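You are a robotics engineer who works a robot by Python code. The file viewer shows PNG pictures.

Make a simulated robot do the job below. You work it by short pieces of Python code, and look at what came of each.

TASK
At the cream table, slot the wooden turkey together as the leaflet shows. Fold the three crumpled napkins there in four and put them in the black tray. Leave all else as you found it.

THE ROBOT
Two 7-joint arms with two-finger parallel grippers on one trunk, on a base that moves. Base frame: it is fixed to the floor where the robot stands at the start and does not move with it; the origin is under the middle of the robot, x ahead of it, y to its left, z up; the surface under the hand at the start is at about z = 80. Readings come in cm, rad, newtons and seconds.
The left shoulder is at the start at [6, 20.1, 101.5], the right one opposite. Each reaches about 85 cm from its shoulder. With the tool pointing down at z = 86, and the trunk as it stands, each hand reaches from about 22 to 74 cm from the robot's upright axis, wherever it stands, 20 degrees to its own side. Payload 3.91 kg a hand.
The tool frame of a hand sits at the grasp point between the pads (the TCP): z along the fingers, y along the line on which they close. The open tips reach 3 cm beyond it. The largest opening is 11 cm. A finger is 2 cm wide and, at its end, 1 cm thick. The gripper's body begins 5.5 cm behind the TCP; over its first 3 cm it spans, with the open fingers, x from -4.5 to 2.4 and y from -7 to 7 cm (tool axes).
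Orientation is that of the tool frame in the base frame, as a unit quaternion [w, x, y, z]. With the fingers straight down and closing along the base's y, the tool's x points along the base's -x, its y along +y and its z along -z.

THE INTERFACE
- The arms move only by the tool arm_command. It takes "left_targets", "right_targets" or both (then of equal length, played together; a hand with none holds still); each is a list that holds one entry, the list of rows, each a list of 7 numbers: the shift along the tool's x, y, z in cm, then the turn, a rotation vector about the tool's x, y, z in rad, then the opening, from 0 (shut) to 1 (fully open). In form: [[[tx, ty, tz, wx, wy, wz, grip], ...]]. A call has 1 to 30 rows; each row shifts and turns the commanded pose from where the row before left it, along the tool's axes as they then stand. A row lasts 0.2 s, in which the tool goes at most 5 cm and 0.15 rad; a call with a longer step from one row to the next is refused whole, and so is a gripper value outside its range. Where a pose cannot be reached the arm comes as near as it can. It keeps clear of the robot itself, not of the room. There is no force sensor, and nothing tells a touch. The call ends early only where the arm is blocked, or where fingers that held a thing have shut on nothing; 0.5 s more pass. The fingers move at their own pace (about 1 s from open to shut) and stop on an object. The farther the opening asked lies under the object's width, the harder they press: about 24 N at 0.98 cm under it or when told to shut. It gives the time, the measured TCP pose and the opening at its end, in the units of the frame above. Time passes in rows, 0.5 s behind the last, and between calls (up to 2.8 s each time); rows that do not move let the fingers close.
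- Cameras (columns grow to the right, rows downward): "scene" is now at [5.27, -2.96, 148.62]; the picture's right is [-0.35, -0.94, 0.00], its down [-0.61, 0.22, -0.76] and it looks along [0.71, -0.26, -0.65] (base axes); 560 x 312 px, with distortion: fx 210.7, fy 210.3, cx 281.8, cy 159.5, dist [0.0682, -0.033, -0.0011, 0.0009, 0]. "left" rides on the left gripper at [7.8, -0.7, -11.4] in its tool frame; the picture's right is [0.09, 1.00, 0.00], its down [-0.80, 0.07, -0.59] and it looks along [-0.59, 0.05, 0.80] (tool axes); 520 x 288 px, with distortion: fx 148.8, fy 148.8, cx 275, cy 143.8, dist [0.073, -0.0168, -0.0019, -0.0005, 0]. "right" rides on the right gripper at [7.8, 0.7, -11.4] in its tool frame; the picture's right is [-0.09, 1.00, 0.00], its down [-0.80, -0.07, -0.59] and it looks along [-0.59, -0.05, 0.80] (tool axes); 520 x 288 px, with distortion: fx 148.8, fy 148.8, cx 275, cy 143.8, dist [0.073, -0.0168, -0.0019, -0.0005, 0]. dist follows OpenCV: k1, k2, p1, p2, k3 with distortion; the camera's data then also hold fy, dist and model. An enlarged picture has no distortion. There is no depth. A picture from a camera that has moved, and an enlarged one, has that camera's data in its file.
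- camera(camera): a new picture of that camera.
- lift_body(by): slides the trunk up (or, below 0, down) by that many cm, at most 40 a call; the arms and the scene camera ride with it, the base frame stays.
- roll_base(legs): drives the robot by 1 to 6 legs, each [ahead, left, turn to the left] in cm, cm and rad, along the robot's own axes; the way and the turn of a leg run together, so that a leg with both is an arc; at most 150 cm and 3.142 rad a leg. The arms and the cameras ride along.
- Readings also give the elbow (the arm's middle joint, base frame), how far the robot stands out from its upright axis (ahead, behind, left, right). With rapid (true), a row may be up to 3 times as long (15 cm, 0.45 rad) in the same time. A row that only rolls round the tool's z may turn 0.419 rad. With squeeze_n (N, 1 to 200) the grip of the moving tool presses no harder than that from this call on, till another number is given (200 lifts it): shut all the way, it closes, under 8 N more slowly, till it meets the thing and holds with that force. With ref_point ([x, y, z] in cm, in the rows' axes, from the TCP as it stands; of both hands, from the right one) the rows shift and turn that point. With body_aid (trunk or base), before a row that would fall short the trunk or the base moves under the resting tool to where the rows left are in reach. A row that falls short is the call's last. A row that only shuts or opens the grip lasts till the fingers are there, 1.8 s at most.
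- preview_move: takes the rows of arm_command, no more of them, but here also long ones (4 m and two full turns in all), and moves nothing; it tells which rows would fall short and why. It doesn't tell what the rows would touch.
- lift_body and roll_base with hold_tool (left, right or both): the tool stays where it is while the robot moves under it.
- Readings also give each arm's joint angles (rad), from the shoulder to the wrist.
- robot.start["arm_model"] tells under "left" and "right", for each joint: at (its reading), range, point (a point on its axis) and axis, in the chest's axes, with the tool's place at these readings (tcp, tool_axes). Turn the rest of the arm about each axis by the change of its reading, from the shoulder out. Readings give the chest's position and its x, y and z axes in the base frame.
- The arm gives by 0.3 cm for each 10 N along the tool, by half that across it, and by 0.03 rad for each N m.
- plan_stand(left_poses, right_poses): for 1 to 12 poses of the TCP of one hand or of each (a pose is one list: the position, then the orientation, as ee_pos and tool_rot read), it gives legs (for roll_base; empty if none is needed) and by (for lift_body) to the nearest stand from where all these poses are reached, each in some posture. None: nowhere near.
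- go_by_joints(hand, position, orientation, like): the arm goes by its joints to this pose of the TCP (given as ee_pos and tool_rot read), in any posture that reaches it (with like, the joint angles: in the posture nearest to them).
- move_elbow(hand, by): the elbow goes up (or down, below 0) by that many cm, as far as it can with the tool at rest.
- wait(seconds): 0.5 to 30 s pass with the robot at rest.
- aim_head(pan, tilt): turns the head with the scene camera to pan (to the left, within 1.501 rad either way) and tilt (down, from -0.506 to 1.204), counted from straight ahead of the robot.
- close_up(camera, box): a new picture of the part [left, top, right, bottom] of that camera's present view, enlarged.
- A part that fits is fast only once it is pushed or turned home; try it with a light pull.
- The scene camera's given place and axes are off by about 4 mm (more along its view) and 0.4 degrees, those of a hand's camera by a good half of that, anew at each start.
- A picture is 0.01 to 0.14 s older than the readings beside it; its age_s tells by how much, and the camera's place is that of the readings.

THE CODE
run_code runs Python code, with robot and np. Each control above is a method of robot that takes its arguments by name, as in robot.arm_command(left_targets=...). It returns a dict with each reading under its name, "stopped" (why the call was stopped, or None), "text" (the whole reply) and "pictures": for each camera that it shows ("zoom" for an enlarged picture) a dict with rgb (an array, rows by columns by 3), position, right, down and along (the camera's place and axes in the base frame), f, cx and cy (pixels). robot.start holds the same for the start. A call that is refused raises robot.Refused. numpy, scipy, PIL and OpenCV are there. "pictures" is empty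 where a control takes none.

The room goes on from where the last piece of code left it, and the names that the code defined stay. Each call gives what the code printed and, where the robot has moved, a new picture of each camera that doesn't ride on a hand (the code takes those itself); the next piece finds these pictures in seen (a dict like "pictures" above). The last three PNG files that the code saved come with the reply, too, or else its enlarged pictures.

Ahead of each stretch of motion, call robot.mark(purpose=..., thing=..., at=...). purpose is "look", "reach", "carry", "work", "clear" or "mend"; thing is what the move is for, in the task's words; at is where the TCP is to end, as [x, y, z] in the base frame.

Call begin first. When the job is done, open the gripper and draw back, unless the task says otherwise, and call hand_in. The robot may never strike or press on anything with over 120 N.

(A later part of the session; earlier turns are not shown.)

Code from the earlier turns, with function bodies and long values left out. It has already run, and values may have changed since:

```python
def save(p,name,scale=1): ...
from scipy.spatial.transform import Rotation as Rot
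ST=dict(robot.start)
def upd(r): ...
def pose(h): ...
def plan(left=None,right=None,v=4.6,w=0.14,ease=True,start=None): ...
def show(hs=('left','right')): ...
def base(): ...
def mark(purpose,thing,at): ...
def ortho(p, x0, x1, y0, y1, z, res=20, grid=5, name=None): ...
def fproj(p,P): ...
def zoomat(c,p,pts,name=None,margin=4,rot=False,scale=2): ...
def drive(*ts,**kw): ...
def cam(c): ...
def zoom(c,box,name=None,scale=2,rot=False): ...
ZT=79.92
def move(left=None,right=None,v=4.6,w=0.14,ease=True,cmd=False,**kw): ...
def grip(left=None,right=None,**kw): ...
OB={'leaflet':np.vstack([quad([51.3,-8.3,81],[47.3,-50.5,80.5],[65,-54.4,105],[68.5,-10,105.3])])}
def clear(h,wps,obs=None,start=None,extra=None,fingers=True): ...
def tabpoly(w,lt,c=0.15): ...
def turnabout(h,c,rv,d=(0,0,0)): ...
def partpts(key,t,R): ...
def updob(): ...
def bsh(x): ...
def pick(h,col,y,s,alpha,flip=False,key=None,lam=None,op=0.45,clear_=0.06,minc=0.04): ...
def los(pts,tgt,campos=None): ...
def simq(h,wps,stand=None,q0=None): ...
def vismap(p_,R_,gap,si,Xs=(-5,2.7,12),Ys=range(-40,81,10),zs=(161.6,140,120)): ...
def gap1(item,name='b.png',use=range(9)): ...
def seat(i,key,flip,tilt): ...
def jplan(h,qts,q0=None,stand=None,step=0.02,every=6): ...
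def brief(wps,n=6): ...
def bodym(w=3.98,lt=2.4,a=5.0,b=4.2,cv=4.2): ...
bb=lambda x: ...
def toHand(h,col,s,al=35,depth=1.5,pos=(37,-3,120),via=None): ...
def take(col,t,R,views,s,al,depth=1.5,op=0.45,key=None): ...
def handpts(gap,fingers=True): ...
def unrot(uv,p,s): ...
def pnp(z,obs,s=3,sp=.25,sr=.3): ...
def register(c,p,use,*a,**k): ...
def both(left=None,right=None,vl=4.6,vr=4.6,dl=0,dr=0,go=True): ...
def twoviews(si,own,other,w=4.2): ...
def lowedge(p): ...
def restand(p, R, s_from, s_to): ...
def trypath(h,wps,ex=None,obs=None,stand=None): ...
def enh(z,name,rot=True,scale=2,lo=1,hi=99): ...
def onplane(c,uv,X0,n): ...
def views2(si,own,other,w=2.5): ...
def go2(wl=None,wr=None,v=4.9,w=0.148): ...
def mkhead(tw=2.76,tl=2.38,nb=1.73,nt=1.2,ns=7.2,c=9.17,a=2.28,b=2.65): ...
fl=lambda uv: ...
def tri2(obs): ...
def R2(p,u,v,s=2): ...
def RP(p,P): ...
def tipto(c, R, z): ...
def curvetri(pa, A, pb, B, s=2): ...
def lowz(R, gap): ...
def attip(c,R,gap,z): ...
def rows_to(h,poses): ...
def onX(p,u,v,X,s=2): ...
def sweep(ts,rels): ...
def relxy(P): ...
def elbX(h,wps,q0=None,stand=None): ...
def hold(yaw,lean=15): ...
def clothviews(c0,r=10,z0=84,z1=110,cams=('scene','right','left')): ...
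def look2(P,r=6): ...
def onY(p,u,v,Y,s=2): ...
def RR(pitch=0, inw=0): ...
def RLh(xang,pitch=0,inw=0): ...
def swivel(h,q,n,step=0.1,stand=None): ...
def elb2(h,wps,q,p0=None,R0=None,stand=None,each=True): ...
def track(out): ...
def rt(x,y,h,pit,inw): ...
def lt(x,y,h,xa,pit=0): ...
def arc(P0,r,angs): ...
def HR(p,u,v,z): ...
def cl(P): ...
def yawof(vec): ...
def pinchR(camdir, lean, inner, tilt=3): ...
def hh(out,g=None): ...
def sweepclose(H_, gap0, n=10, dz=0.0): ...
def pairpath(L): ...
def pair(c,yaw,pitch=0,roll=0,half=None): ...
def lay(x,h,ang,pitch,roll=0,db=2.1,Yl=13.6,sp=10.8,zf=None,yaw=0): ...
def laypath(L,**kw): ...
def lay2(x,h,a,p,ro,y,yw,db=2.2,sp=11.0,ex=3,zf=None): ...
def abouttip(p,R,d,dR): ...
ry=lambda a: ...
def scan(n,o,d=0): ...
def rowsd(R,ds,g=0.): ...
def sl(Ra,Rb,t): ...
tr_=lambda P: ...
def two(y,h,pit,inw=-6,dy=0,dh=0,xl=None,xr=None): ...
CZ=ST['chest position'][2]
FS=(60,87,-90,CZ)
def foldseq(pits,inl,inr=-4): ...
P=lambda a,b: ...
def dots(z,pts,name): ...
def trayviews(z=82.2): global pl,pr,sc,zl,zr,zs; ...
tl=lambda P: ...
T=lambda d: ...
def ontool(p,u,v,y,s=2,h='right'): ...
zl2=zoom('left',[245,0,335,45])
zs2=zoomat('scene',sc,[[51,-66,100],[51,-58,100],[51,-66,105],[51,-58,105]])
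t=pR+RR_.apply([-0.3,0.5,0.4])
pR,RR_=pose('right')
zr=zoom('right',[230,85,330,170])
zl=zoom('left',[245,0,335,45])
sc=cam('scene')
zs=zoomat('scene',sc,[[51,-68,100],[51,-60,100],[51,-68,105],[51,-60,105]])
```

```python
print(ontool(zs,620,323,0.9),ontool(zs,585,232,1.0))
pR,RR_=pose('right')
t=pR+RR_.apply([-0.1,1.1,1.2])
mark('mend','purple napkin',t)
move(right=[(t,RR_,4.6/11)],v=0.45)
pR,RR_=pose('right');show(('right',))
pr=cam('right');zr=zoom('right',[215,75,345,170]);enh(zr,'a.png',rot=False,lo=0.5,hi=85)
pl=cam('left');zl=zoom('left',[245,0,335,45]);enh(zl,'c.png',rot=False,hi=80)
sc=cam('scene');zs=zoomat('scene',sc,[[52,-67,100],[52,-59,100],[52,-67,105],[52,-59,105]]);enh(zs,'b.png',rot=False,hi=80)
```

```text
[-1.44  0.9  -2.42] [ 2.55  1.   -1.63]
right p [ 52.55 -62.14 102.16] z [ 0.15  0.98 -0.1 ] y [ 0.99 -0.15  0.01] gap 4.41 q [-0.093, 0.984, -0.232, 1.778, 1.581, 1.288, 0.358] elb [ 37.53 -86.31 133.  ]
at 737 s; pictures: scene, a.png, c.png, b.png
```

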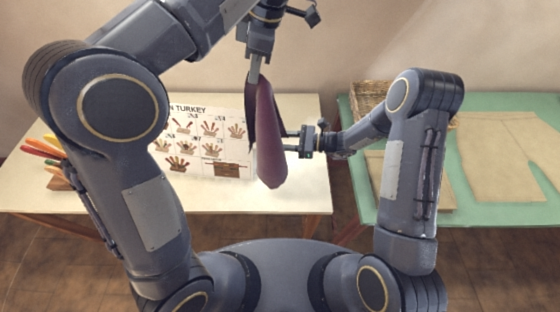

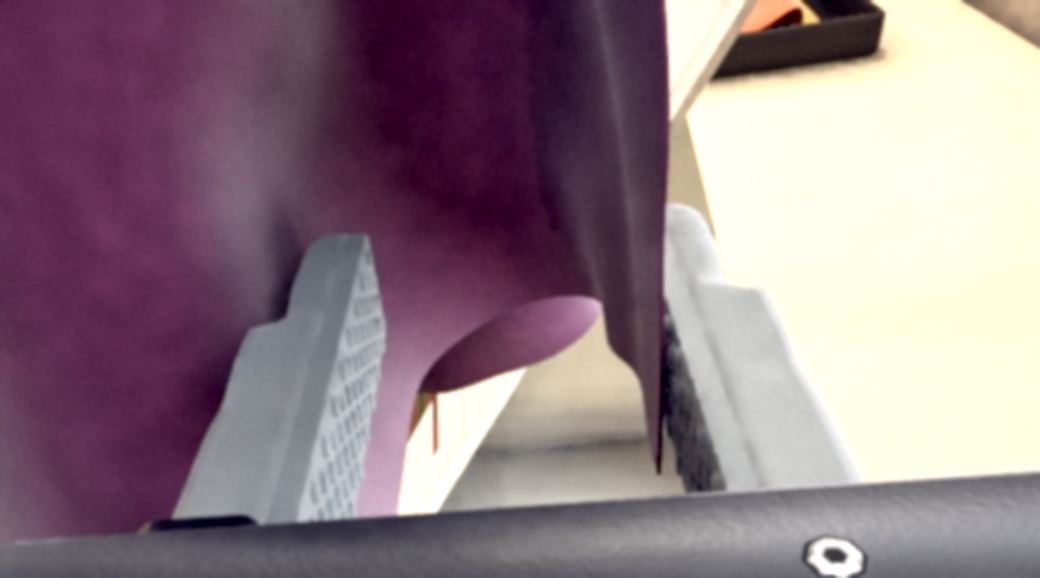

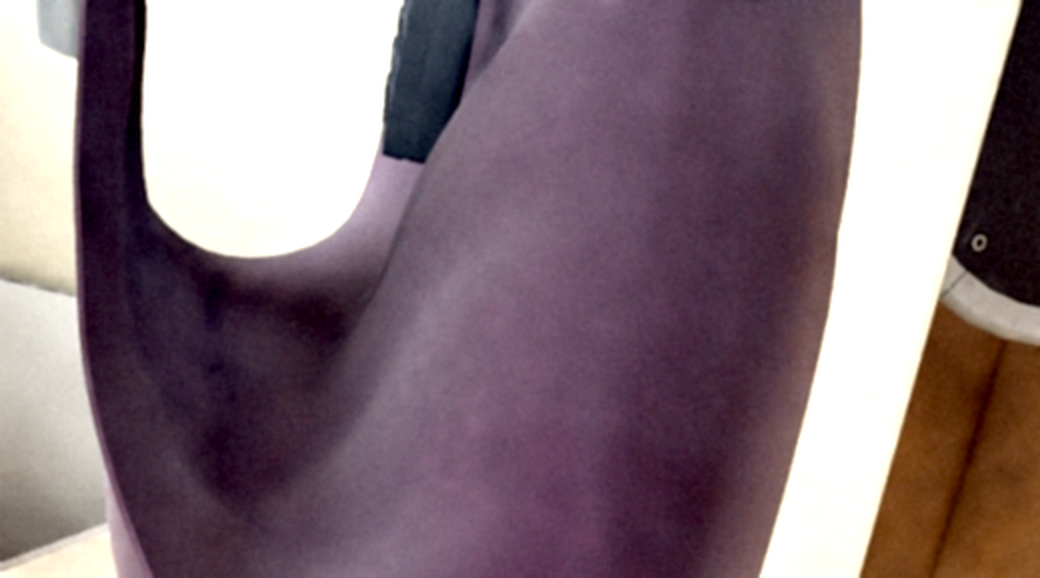

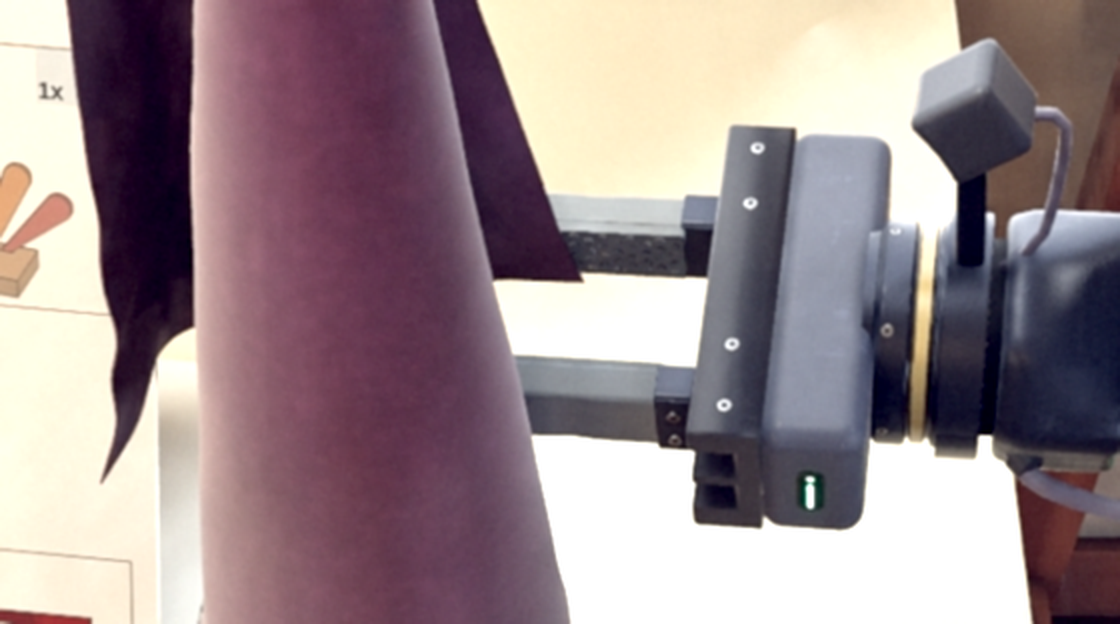

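```python
X_,e=tri2([R2(zs,583,281),R2(zr,659,473)]);print(X_,e,tr_(X_))
for uv in[(583,281),(547,197),(480,0),(497,279)]: print(uv,ontool(zs,*uv,1.9),ontool(zs,*uv,2.1))
print('root',ontool(zs,685,232,2.2),ontool(zs,686,275,2.2))
```

```text
[ 54.33 -63.72 101.19] [0.04, 0.04] [-1.13  1.98 -1.19]
(583, 281) [-1.09  1.9  -1.22] [-1.34  2.1  -1.17]
(547, 197) [ 2.69  1.9  -0.47] [ 2.45  2.1  -0.42]
(480, 0) [10.46  1.9   0.61] [10.25  2.1   0.67]
(497, 279) [-1.23  1.9   1.4 ] [-1.48  2.1   1.46]
root [ 1.09  2.2  -4.33] [-0.9   2.2  -4.28]
at 737 s; pictures: none, as the robot has not moved
```

```python
pR,RR_=pose('right')
t=pR+RR_.apply([0.4,0.7+1.25,-0.3])
mark('reach','purple napkin',t)
move(right=[(t,RR_,1.9/11)],v=0.45)
pR,RR_=pose('right');show(('right',))
pr=cam('right');zr=zoom('right',[230,85,330,170]);enh(zr,'a.png',rot=False,lo=0.5,hi=85)
pl=cam('left');zl=zoom('left',[235,0,325,45]);enh(zl,'c.png',rot=False,hi=80)
sc=cam('scene');zs=zoomat('scene',sc,[[54,-67,100],[54,-59,100],[54,-67,105],[54,-59,105]]);enh(zs,'b.png',rot=False,hi=80)
```

```text
right p [ 54.41 -62.71 102.72] z [ 0.15  0.98 -0.1 ] y [ 0.99 -0.15  0.01] gap 1.85 q [-0.086, 0.986, -0.237, 1.71, 1.555, 1.293, 0.424] elb [ 37.61 -86.5  132.9 ]
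at 739 s; pictures: scene, a.png, c.png, b.png
```

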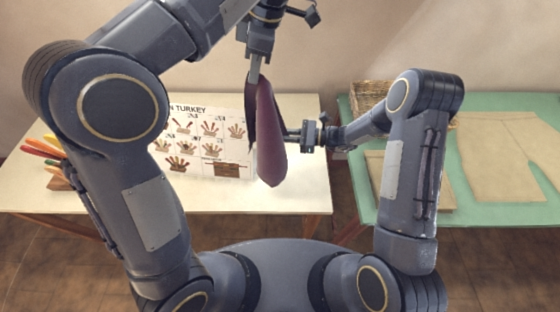

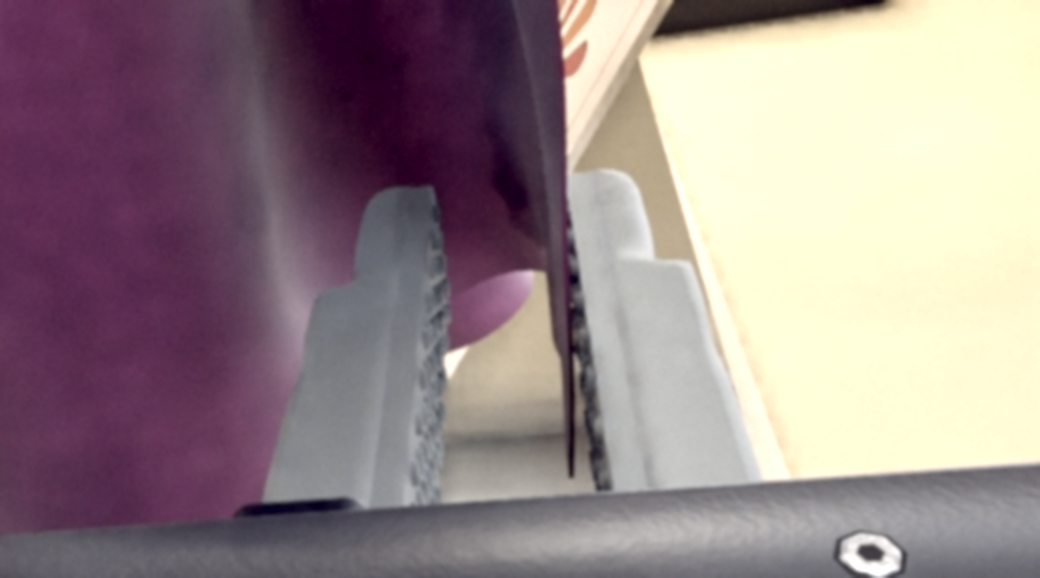

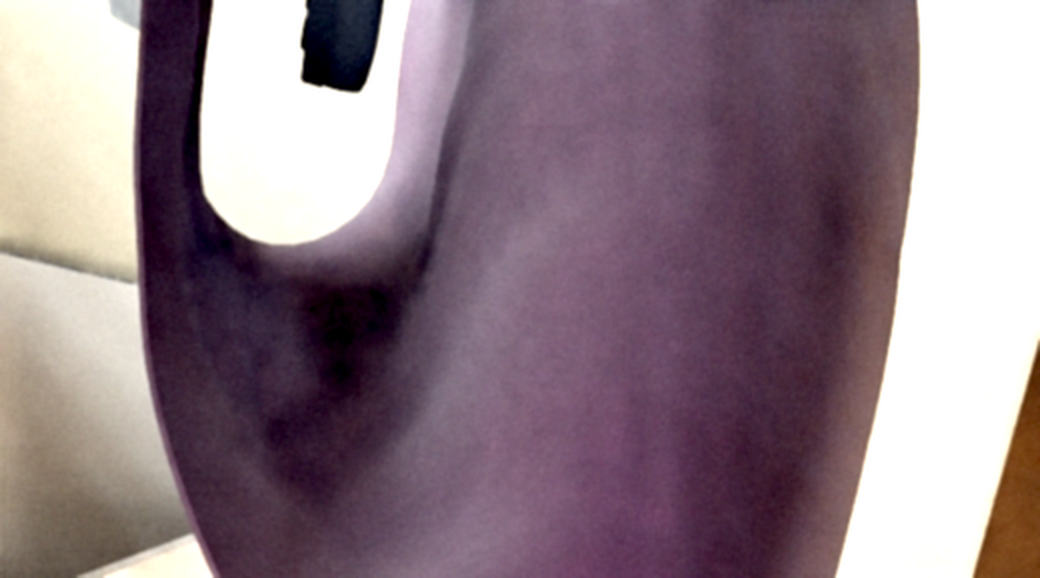

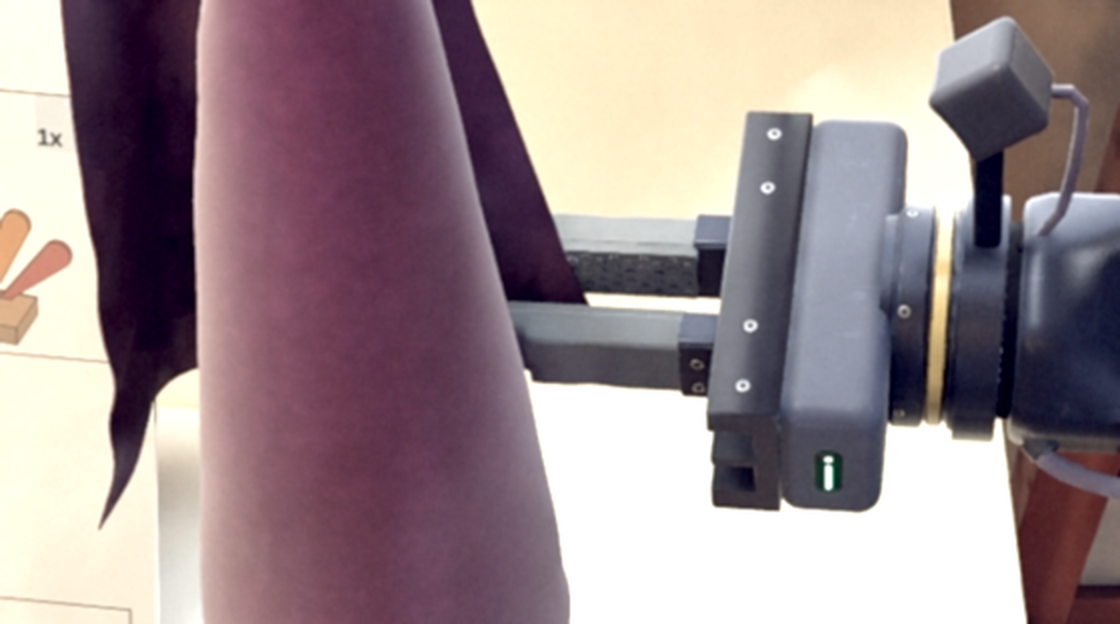

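```python
for uv in[(586,303),(553,215)]: print(uv,ontool(zs,*uv,0.7))
print(ontool(zr,572,477,0.66))
pR,RR_=pose('right')
t=pR+RR_.apply([0,0.75,-0.7])
mark('reach','purple napkin',t)
move(right=[(pR+RR_.apply([0,0.45,-0.7]),RR_,1.85/11),(t,RR_,0.9/11)],v=0.4,ease=False)
grip(right=0)
pR,RR_=pose('right');show()
pr=cam('right');zr=zoom('right',[230,85,330,170]);enh(zr,'a.png',rot=False,lo=0.5,hi=85)
sc=cam('scene');zs=zoomat('scene',sc,[[54,-67,100],[54,-59,100],[54,-67,105],[54,-59,105]]);enh(zs,'b.png',rot=False,hi=80)
```

```text
(586, 303) [-1.32  0.7  -0.89]
(553, 215) [ 2.59  0.7  -0.24]
[-0.91  0.66 -1.55]
gaps 0.17 0.17
left p [ 49.98 -55.55 130.77] z [-0.    0.26 -0.96] y [-1. -0.  0.] gap 0.17 q [-0.714, 0.595, -0.134, 0.995, -0.45, 1.887, 2.091] elb [ 23.87 -44.14 145.1 ]
right p [ 55.05 -63.49 102.79] z [ 0.15  0.98 -0.1 ] y [ 0.99 -0.15  0.01] gap 0.17 q [-0.072, 0.988, -0.243, 1.684, 1.536, 1.307, 0.449] elb [ 37.63 -86.81 132.7 ]
at 741 s; pictures: scene, a.png, b.png
```

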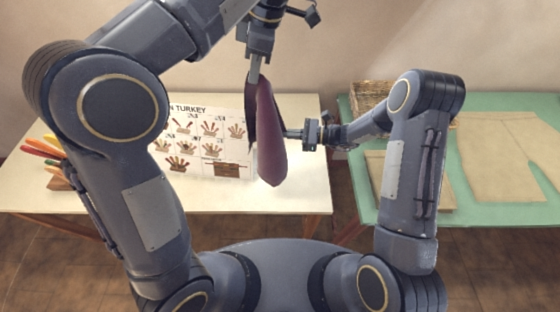

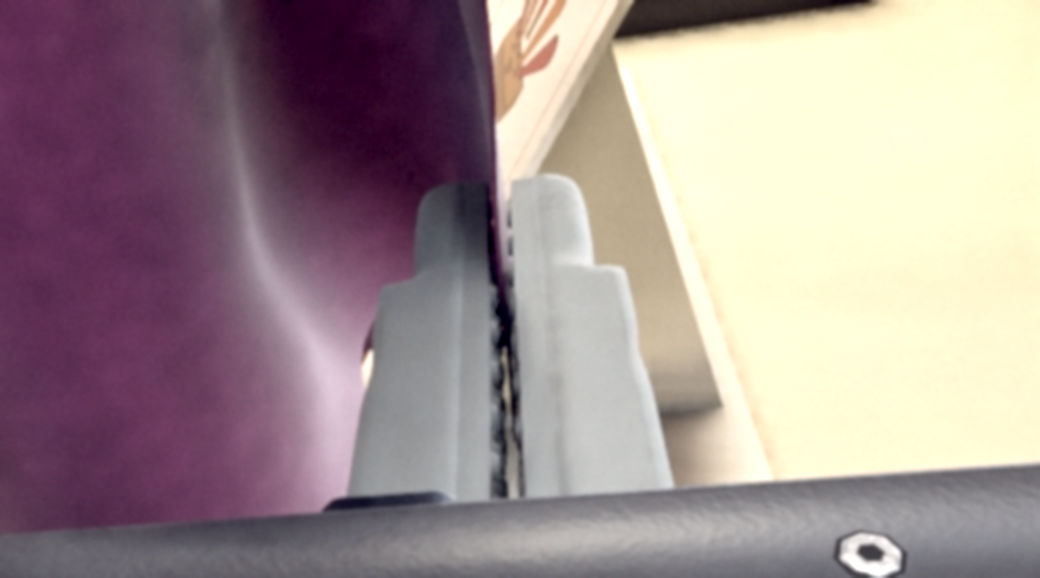

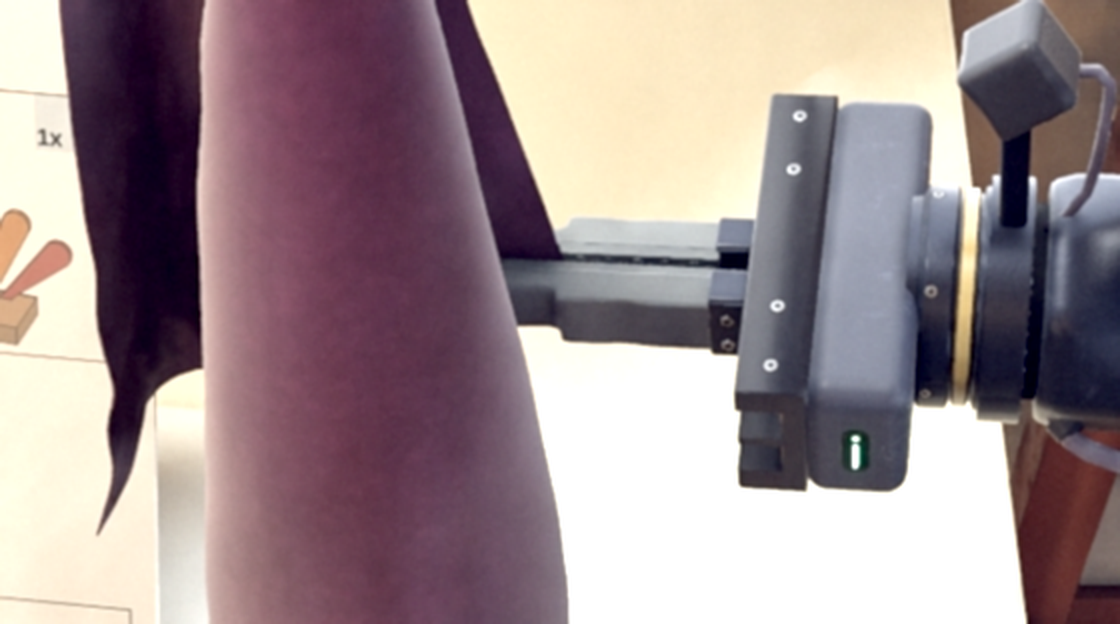

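```python
print(ontool(zs,562,258,0),ontool(zs,470,5,0))
XL,XR=94.3,64.8
hl,hr=two(48,44,10)
b=base();S0_=(b[0],b[1],np.degrees(b[2]),CZ);print(S0_,FS)
tL=restand(*hl[:2],FS,S0_);tR=restand(*hr[:2],FS,S0_)
print(tL[0],tL[1].as_matrix().round(2));print(tR[0],tR[1].as_matrix().round(2))
pL,RL_=pose('left');pR,RR_=pose('right')
print('rot',np.degrees((tL[1]*RL_.inv()).magnitude()),np.degrees((tR[1]*RR_.inv()).magnitude()))
def pinchpt(p,R): return p+R.apply([0,0,1.5])
print('now',np.linalg.norm(pinchpt(pL,RL_)-pinchpt(pR,RR_)),'end',np.linalg.norm(pinchpt(*tL)-pinchpt(*tR)))
wl=[];wr=[]
for t in(.25,.5,.75,1):
    a=(pL+(tL[0]-pL)*t,sl(RL_,tL[1],t),0)
    d0=pR-pL;d1=tR[0]-tL[0];u0=d0/np.linalg.norm(d0);u1=d1/np.linalg.norm(d1)
    ax=np.cross(u0,u1);an=np.arccos(u0@u1);u=Rot.from_rotvec(ax/np.linalg.norm(ax)*an*t).apply(u0)
    L=np.linalg.norm(d0)*(1-t)+np.linalg.norm(d1)*t-1.2*np.sin(np.pi*t)
    r_=(a[0]+u*L,sl(RR_,tR[1],t),0);wl.append(a);wr.append(r_)
    print(t,a[0].round(1),r_[0].round(1),np.linalg.norm(pinchpt(*a[:2])-pinchpt(*r_[:2])).round(1))
out=plan(wl,wr,v=3,w=.148);print(len(out['left']))
print(robot.preview_move(left_targets=[out['left'][:30]],right_targets=[out['right'][:30]])['text'])
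hh(out)
```

```text
[0.65 0.   0.34] [10.65 -0.    1.92]
(np.float64(4.011464350857242), np.float64(-61.838390614260014), np.float64(0.0), 114.53) (60, 87, -90, 114.53)
[ 42.49 -27.85 126.86] [[ 0.02 -0.98  0.17]
 [-0.99  0.    0.1 ]
 [-0.1  -0.17 -0.98]]
[ 42.49 -56.72 126.86] [[ 0.02  0.98  0.17]
 [ 0.99 -0.   -0.1 ]
 [-0.1   0.17 -0.98]]
rot 13.625501777461107 89.97064725739072
now 28.05854405860446 end 29.18641461019703
0.25 [ 48.1 -48.6 129.8] [ 52.3 -64.7 106.6] 27.4
0.5 [ 46.2 -41.7 128.8] [ 49.3 -64.  112.2] 27.3
0.75 [ 44.4 -34.8 127.8] [ 46.  -61.5 119. ] 28.0
1 [ 42.5 -27.9 126.9] [ 42.5 -56.7 126.9] 29.2
13
every row is in reach
hand to hand (np.float64(6.0), 12)
at 741 s; pictures: scene
```

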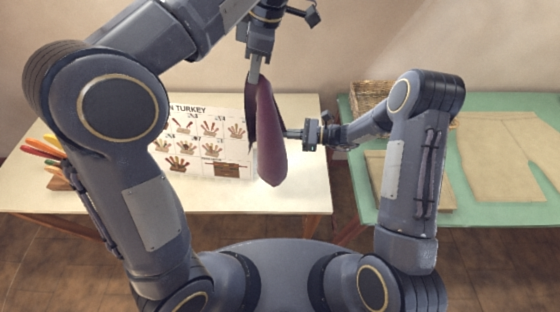

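```python
mark('carry','purple napkin',tR[0])
move(wl,wr,v=3,w=.148)
show()
sc=cam('scene');save(sc,'a.png',2)
pl=cam('left');save(pl,'b.png',2)
pr=cam('right');save(pr,'c.png',2)
```

```text
left p [ 42.65 -27.71 126.86] z [ 0.17  0.11 -0.98] y [-0.98  0.   -0.17] gap 0.17 q [-0.365, -0.058, -0.346, 1.595, -0.48, 1.431, 1.592] elb [  7.8  -29.77 146.  ]
right p [ 42.4  -56.65 126.71] z [ 0.17 -0.1  -0.98] y [ 0.98 -0.    0.17] gap 0.17 q [-1.466, 0.71, -0.988, 1.309, 0.103, 1.497, 2.115] elb [ 11.79 -70.51 146.1 ]
at 745 s; pictures: scene, a.png, b.png, c.png
```

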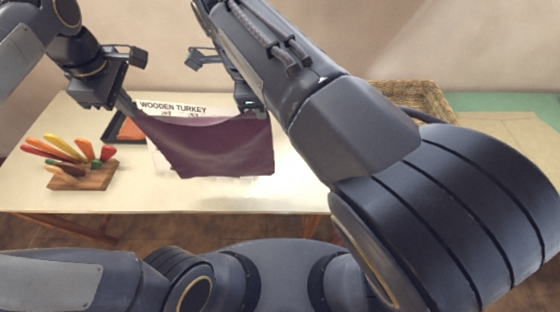

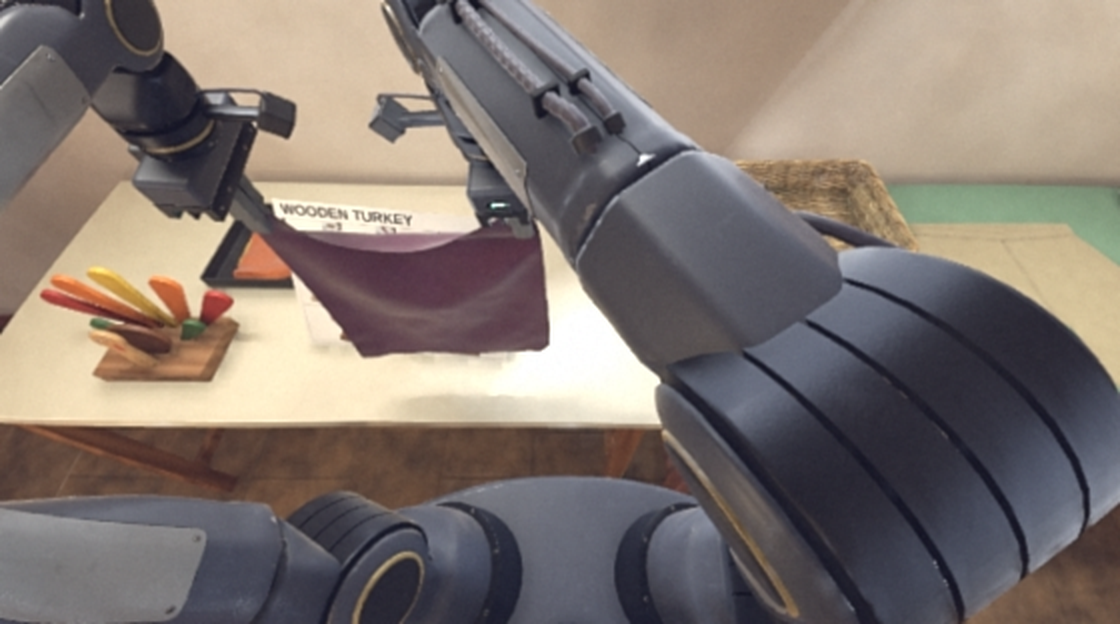

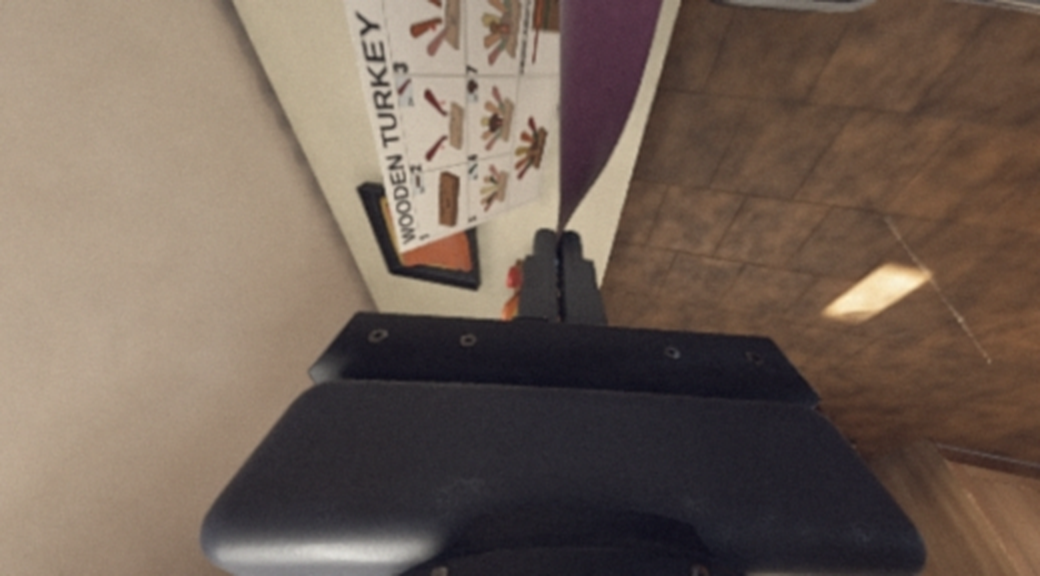

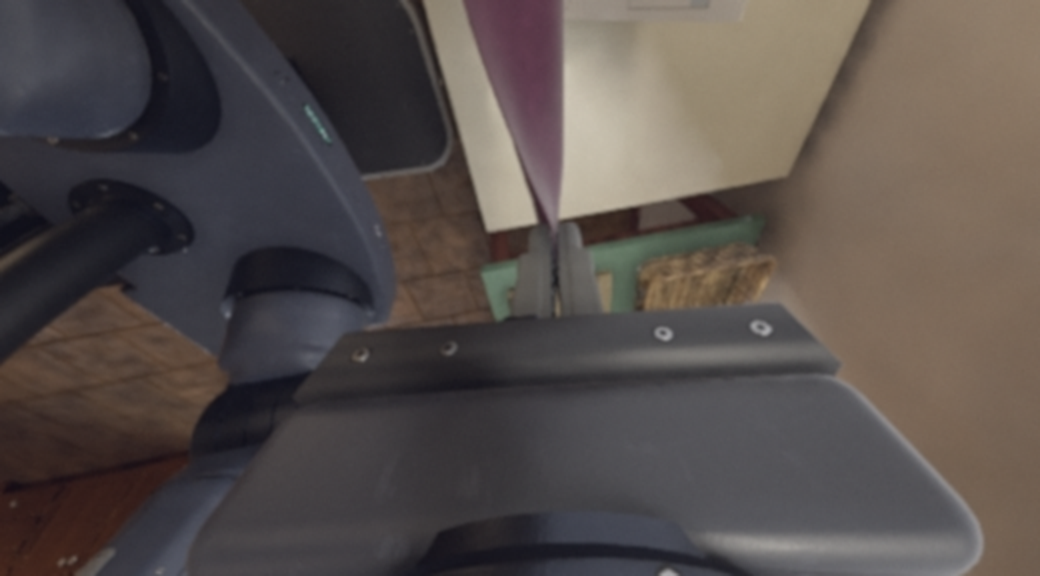

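```python
zs=zoom('scene',[120,100,290,195]);enh(zs,'a.png',rot=False,lo=0.5,hi=60)
print(onX(zs,*(fproj(zs,[[42,-28,93.5]])[0]*2),42), fproj(zs,[[43,-26,93.5],[43,-58.5,93.5]])*2)
```

```text
[ 42.   -27.99  93.56] [[ 396.89  498.78]
 [1001.9   500.63]]
at 745 s; pictures: a.png
```

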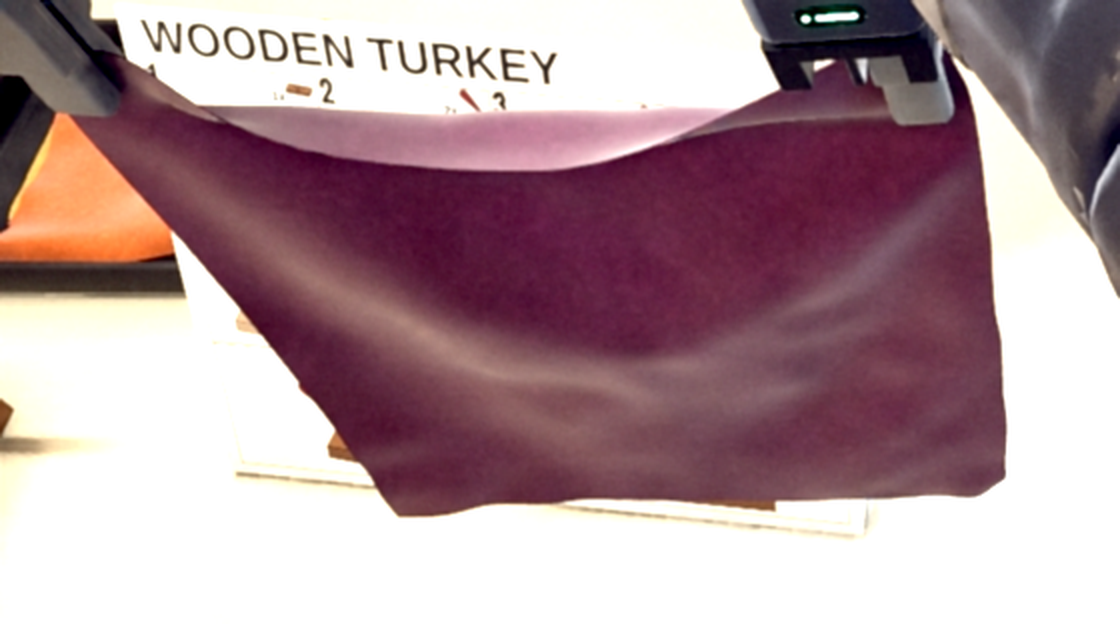

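```python
z1=zoom('scene',[230,150,323,202]);enh(z1,'a.png',rot=False,lo=0.5,hi=40)
print(fproj(pl,[[43,-58,94],[43,-26,94]]),fproj(pr,[[43,-58,94],[43,-26,94]]))
z2=zoom('right',[215,0,335,130]);enh(z2,'b.png',rot=False,hi=70)
z3=zoom('left',[250,0,370,130]);enh(z3,'c.png',rot=False,hi=70)
```

```text
[[-100.   -100.  ]
 [ 297.79   61.76]] [[ 255.29   59.6 ]
 [-100.   -100.  ]]
at 745 s; pictures: a.png, b.png, c.png
```

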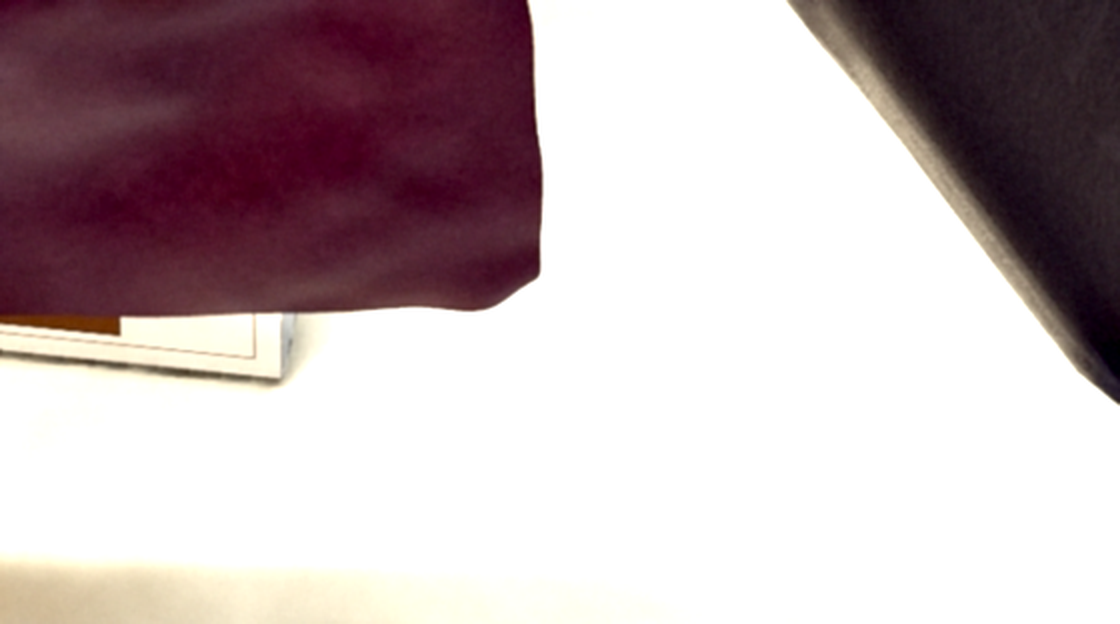

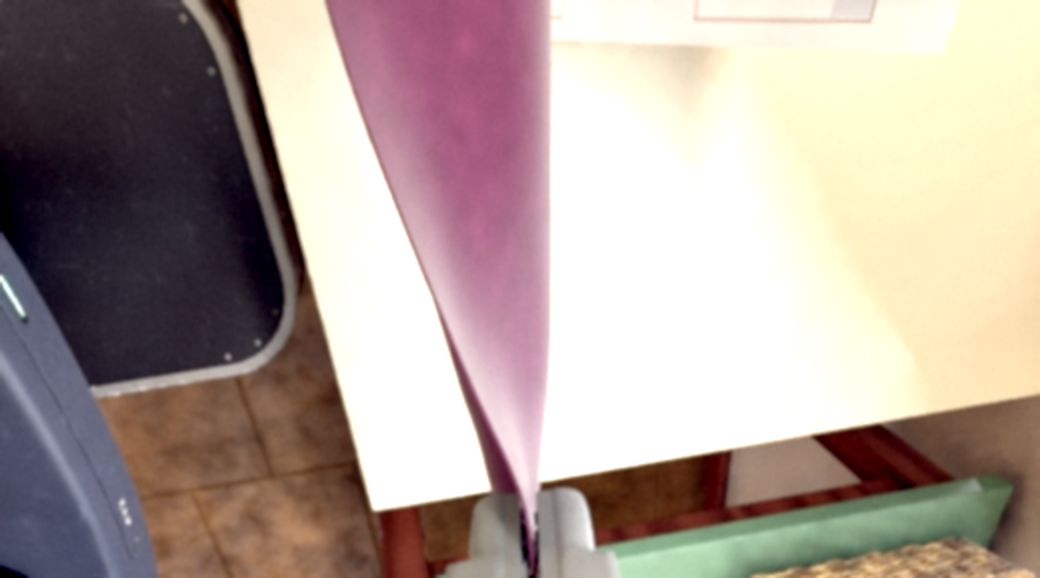

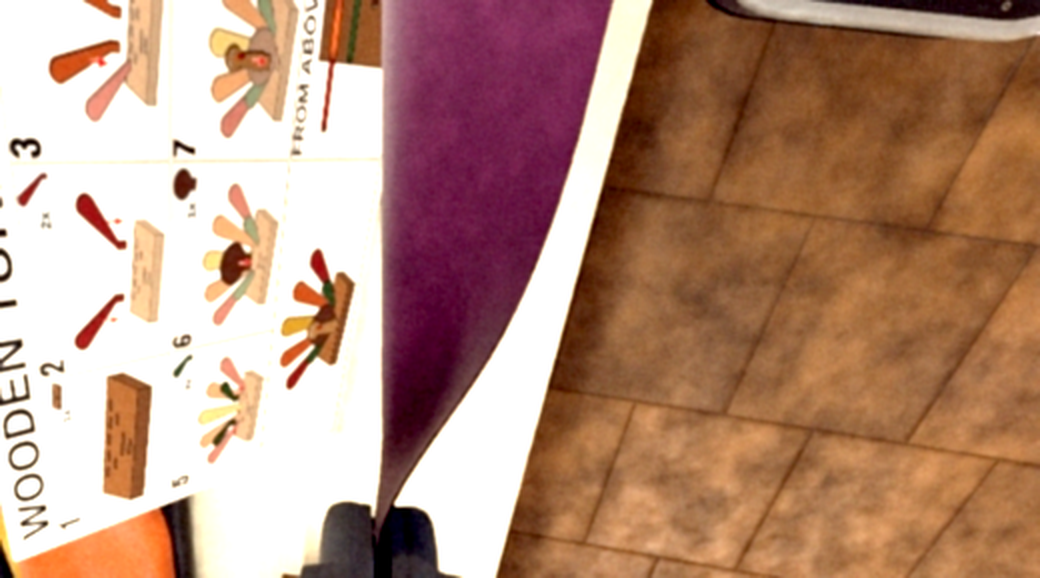

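```python
mark('carry','purple napkin',hr[0])
drive((-3,-20,-1),(-3,34,-3),(-2,68,-25),(29,99,-60))
sc=cam('scene');save(sc,'a.png',2)
```

```text
base [30.32 97.44] -61.4 None
at 756 s; pictures: scene, a.png
```

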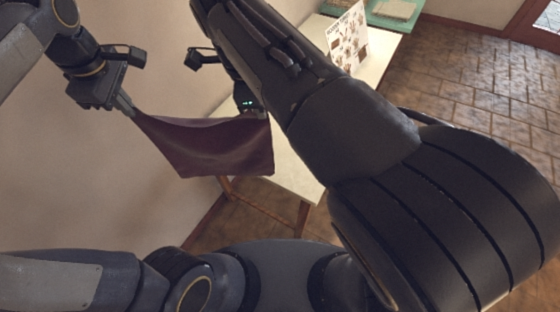

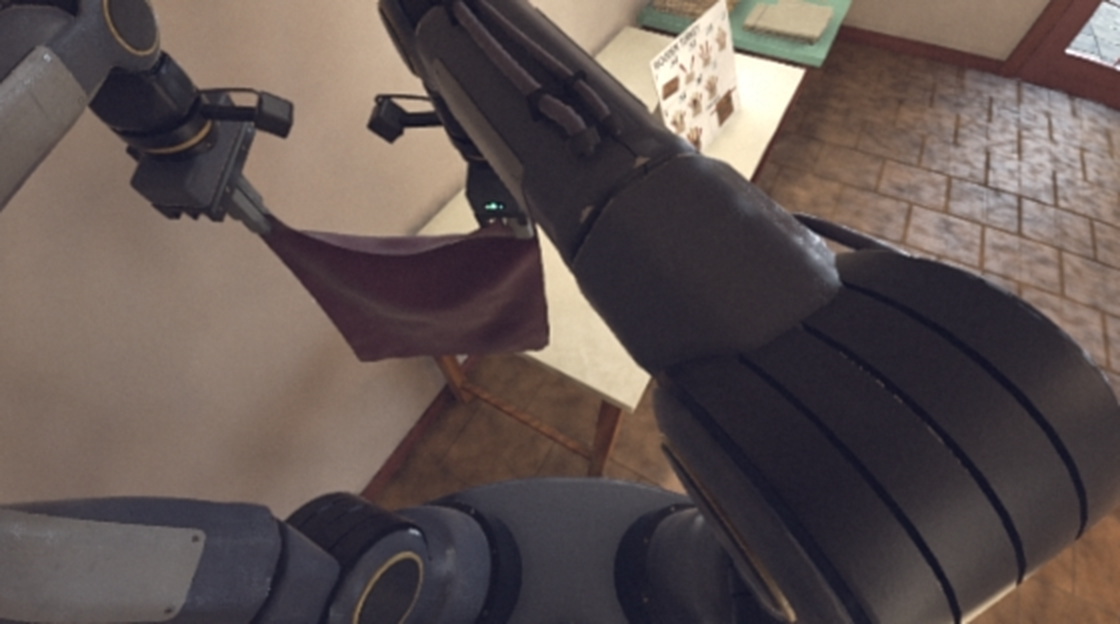

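```python
drive((60,87,-90))
upd(robot.aim_head(pan=0.35,tilt=1.0))
show()
sc=cam('scene');save(sc,'a.png',2)
print(ST.keys())
```

```text
base [59.85 86.5 ] -90.2 None
left p [ 94.23  47.61 126.84] z [ 0.1  -0.17 -0.98] y [ 0.    0.99 -0.17] gap 0.17 q [-0.363, -0.058, -0.347, 1.595, -0.475, 1.431, 1.592] elb [ 92.37  82.51 146.  ]
right p [ 65.35  47.94 126.76] z [-0.11 -0.18 -0.98] y [-0.01 -0.98  0.18] gap 0.17 q [-1.468, 0.712, -0.99, 1.307, 0.099, 1.496, 2.117] elb [ 51.67  78.65 146.1 ]
dict_keys(['stopped', 'text', 't', 'left_ee_pos', 'left_tool_rot', 'left_finger_gap', 'left_joint angles', 'left_elbow', 'right_ee_pos', 'right_tool_rot', 'right_finger_gap', 'right_joint angles', 'right_elbow', 'trunk travel left (down, up)', 'robot x, y, heading', 'stands out', 'chest position', 'chest axes', 'head pan, tilt', 'pictures', 'arm_model', "right joints allow a turn about the tool's z of", 'taken', "left joints allow a turn about the tool's z of", 'stopped in row 1 (right hand)'])
at 761 s; pictures: scene, a.png
```

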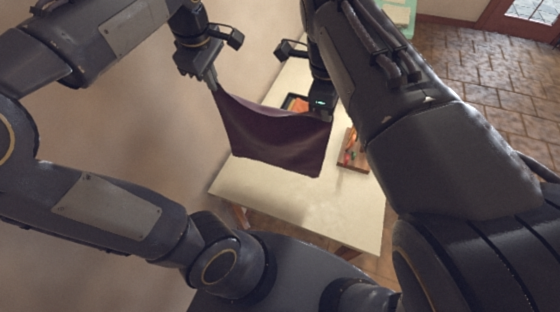

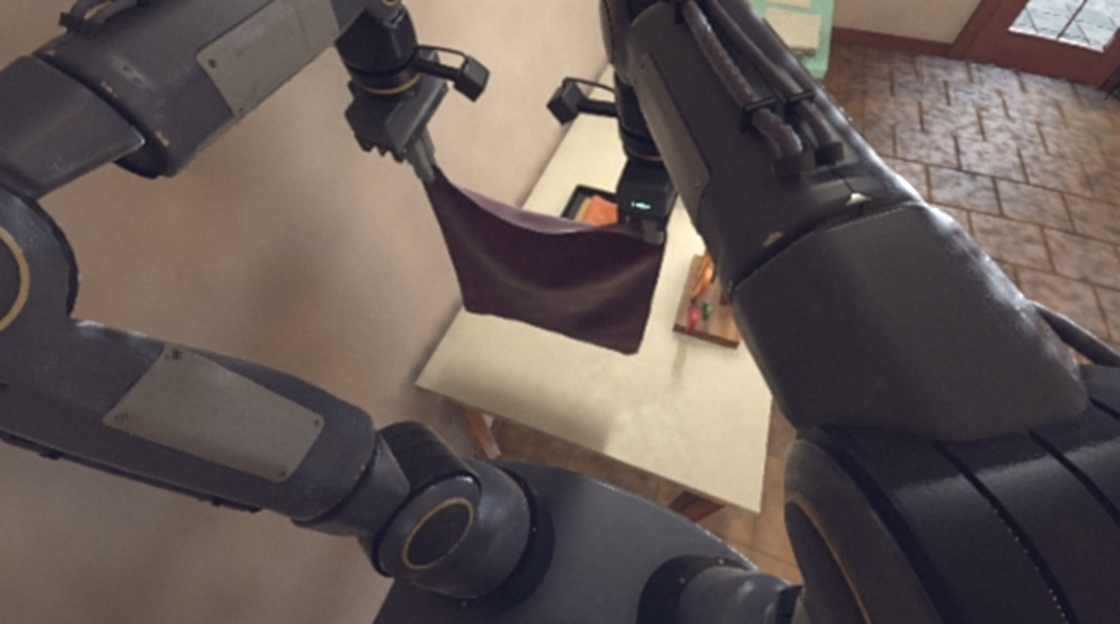

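```python
zs=zoom('scene',[190,80,410,270]);im=ortho(zs,30,110,-10,70,ZT,res=10,grid=5,name='a.png')
XL,XR=94.6,64.4
hang=two(50,32.5,5,inw=-4)
L1=[two(48.6,30.3,6,-4),two(44,26,10,-4),two(34,17.8,20,-4),two(24.2,10.2,30,-4)]
F=33.6;fs=foldseq([25,20,18,19,23,27],-9)
ql=elb2('left',[hang[0]]+[a[0] for a in L1]+[a[0] for a in fs],np.array(ST['left_joint angles']))
qr=elb2('right',[hang[1]]+[a[1] for a in L1]+[a[1] for a in fs],np.array(ST['right_joint angles']))
print(OB.keys())
clear('right',[hang[1]]+[a[1] for a in L1]+[a[1] for a in fs])
```

```text
left [ 94.  50. 115.] maxX 92 err 0.00 margin 0.67 j6 1.14 [-0.28 -0.03 -0.45  1.91 -0.46  1.14  1.56] [ 92.  81. 146.]
    left [ 94.  49. 113.] maxX 91 err 0.00 margin 0.73 j6 1.04 [-0.26  0.03 -0.47  1.92 -0.44  1.04  1.55] [ 91.  79. 146.]
    left [ 94.  45. 109.] maxX 91 err 0.00 margin 0.73 j6 0.81 [-0.21  0.19 -0.49  1.91 -0.36  0.81  1.51] [ 90.  74. 146.]
    left [ 94.  35. 101.] maxX 89 err 0.00 margin 0.77 j6 0.41 [-0.05  0.53 -0.42  1.79 -0.2   0.41  1.42] [ 89.  63. 142.]
    left [94. 26. 93.] maxX 90 err 0.00 margin 0.93 j6 0.15 [ 0.1   0.84 -0.3   1.55 -0.14  0.15  1.4 ] [ 90.  55. 135.]
    left [94. 29. 94.] maxX 88 err 0.00 margin 1.00 j6 0.21 [-0.02  0.78 -0.43  1.66 -0.14  0.21  1.44] [ 88.  57. 137.]
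    left [94. 35. 95.] maxX 87 err 0.00 margin 0.85 j6 0.22 [-0.14  0.72 -0.56  1.81 -0.17  0.23  1.48] [ 86.  58. 140.]
    left [94. 40. 94.] maxX 86 err 0.00 margin 0.69 j6 0.14 [-0.16  0.67 -0.6   1.96 -0.19  0.14  1.48] [ 86.  60. 141.]
    left [94. 44. 91.] maxX 87 err 0.00 margin 0.54 j6 0.04 [-0.11  0.7  -0.61  2.11 -0.21 -0.07  1.46] [ 87.  59. 140.]
    left [94. 47. 87.] maxX 88 err 0.00 margin 0.44 j6 0.36 [-0.    0.8  -0.58  2.21 -0.22 -0.36  1.46] [ 88.  56. 137.]
    left [94. 48. 85.] maxX 89 err 0.00 margin 0.40 j6 0.59 [ 0.08  0.9  -0.56  2.25 -0.23 -0.59  1.46] [ 89.  54. 134.]
    right [ 65.  50. 115.] maxX 52 err 0.00 margin 0.61 j6 1.20 [-1.47  0.73 -0.93  1.65  0.19  1.2   2.1 ] [ 52.  78. 146.]
    right [ 65.  49. 113.] maxX 53 err 0.00 margin 0.83 j6 1.12 [-1.43  0.77 -0.91  1.66  0.21  1.12  2.08] [ 53.  77. 145.]
    right [ 65.  45. 109.] maxX 56 err 0.00 margin 0.88 j6 0.96 [-1.32  0.88 -0.87  1.65  0.24  0.96  2.03] [ 56.  74. 143.]
    right [ 65.  35. 101.] maxX 60 err 0.00 margin 0.94 j6 0.65 [-1.11  1.12 -0.81  1.53  0.29  0.65  1.98] [ 60.  67. 138.]
    right [65. 26. 93.] maxX 63 err 0.00 margin 0.67 j6 0.43 [-0.93  1.39 -0.8   1.29  0.32  0.43  2.  ] [ 63.  60. 129.]
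    right [65. 29. 94.] maxX 62 err 0.00 margin 0.75 j6 0.50 [-0.98  1.31 -0.78  1.39  0.32  0.5   1.98] [ 62.  62. 132.]
    right [65. 35. 95.] maxX 62 err 0.00 margin 0.79 j6 0.52 [-1.05  1.23 -0.76  1.52  0.32  0.54  1.98] [ 62.  65. 135.]
    right [65. 40. 94.] maxX 62 err 0.00 margin 0.85 j6 0.48 [-1.13  1.2  -0.73  1.67  0.34  0.48  2.01] [ 62.  67. 136.]
    right [65. 44. 91.] maxX 64 err 0.00 margin 0.82 j6 0.33 [-1.21  1.24 -0.69  1.81  0.39  0.33  2.05] [ 64.  69. 135.]
    right [65. 47. 87.] maxX 66 err 0.00 margin 0.73 j6 0.15 [-1.27  1.33 -0.64  1.89  0.44  0.15  2.11] [ 66.  71. 133.]
    right [65. 48. 85.] maxX 68 err 0.00 margin 0.64 j6 0.02 [-1.33  1.42 -0.62  1.93  0.49  0.02  2.17] [ 68.  72. 130.]
dict_keys(['leaflet', 'turkey', 'block', 'tray', 'wall'])
{'leaflet': (np.float64(32.0), array([64.6, 25.8, 92.8]), array([-1.,  2.,  3.])), 'turkey': (np.float64(5.0), array([64.6, 25.8, 92.8]), array([-4.7, -0.6, -7.5])), 'block': (np.float64(8.7), array([64.6, 25.8, 92.8]), array([-1., -2.,  3.])), 'tray': (np.float64(8.9), array([64.6, 25.8, 92.8]), array([1., 1., 3.])), 'wall': (np.float64(29.0), array([65.2, 46.3, 88. ]), array([ 10. ,  -2.3, -14.5]))}
at 761 s; pictures: a.png
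```

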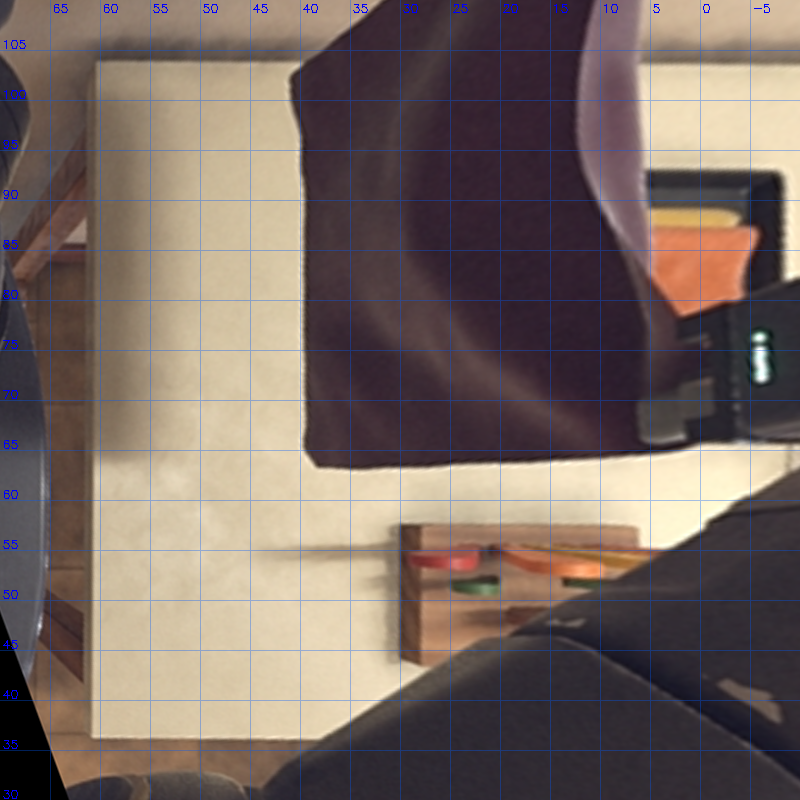

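```python
mark('carry','purple napkin',hang[1][0])
move([hang[0]],[hang[1]],v=2.6)
show()
sc=cam('scene');zs=zoomat('scene',sc,[[60,50,78],[99,50,78],[60,50,116],[99,50,116]]);enh(zs,'a.png',rot=False,hi=90)
```

```text
left p [ 94.42  50.28 115.34] z [ 0.07 -0.09 -0.99] y [-0.    1.   -0.09] gap 0.17 q [-0.271, -0.031, -0.428, 1.904, -0.456, 1.14, 1.576] elb [ 91.95  81.69 146.2 ]
right p [ 64.61  50.3  115.39] z [-0.07 -0.09 -0.99] y [-0.   -1.    0.09] gap 0.17 q [-1.459, 0.726, -0.922, 1.648, 0.178, 1.194, 2.101] elb [ 52.11  78.4  145.9 ]
at 763 s; pictures: scene, a.png
```

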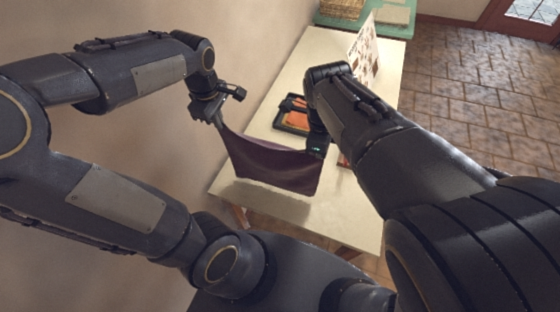

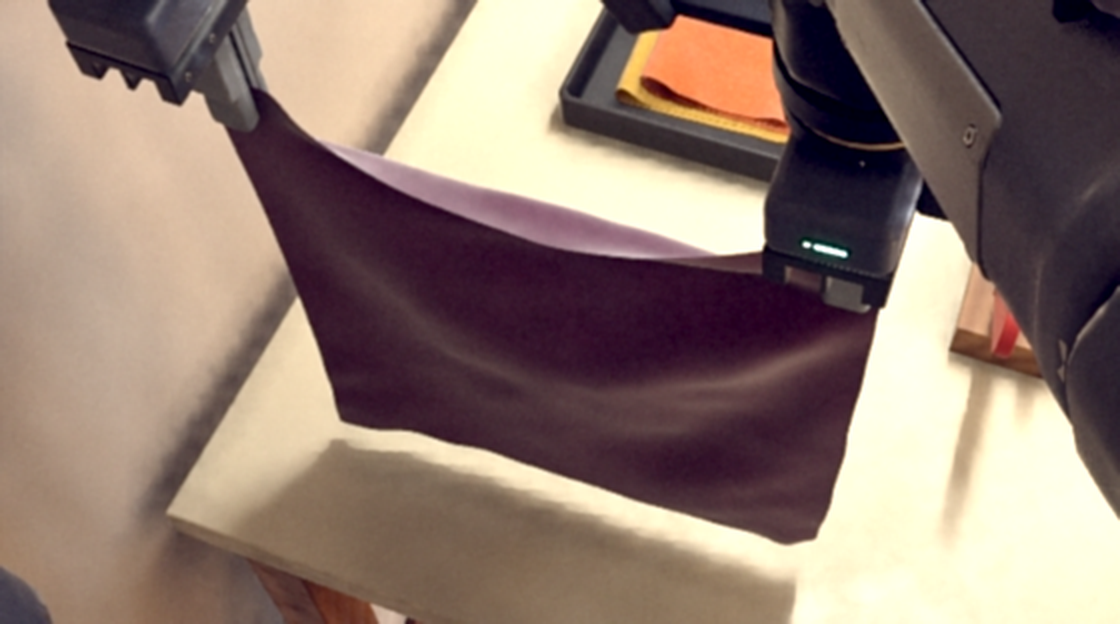

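```python
mark('work','purple napkin',L1[-1][1][0])
move([a[0] for a in L1],[a[1] for a in L1],v=2.4)
show()
sc=cam('scene');zs=zoomat('scene',sc,[[60,54,80],[99,54,80],[60,20,92],[99,20,92]]);enh(zs,'a.png',rot=False,hi=90)
ortho(zs,58,102,20,58,ZT+.2,res=20,grid=2,name='b.png')
```

```text
left p [94.32 25.79 92.71] z [ 0.07 -0.49 -0.87] y [ 0.    0.87 -0.5 ] gap 0.17 q [0.094, 0.84, -0.3, 1.552, -0.171, 0.155, 1.433] elb [ 89.89  55.65 134.9 ]
right p [64.66 25.77 92.62] z [-0.07 -0.5  -0.86] y [ 0.   -0.87  0.5 ] gap 0.17 q [-0.923, 1.386, -0.796, 1.29, 0.302, 0.428, 2.007] elb [ 62.47  60.82 129.4 ]
at 767 s; pictures: scene, a.png, b.png
```

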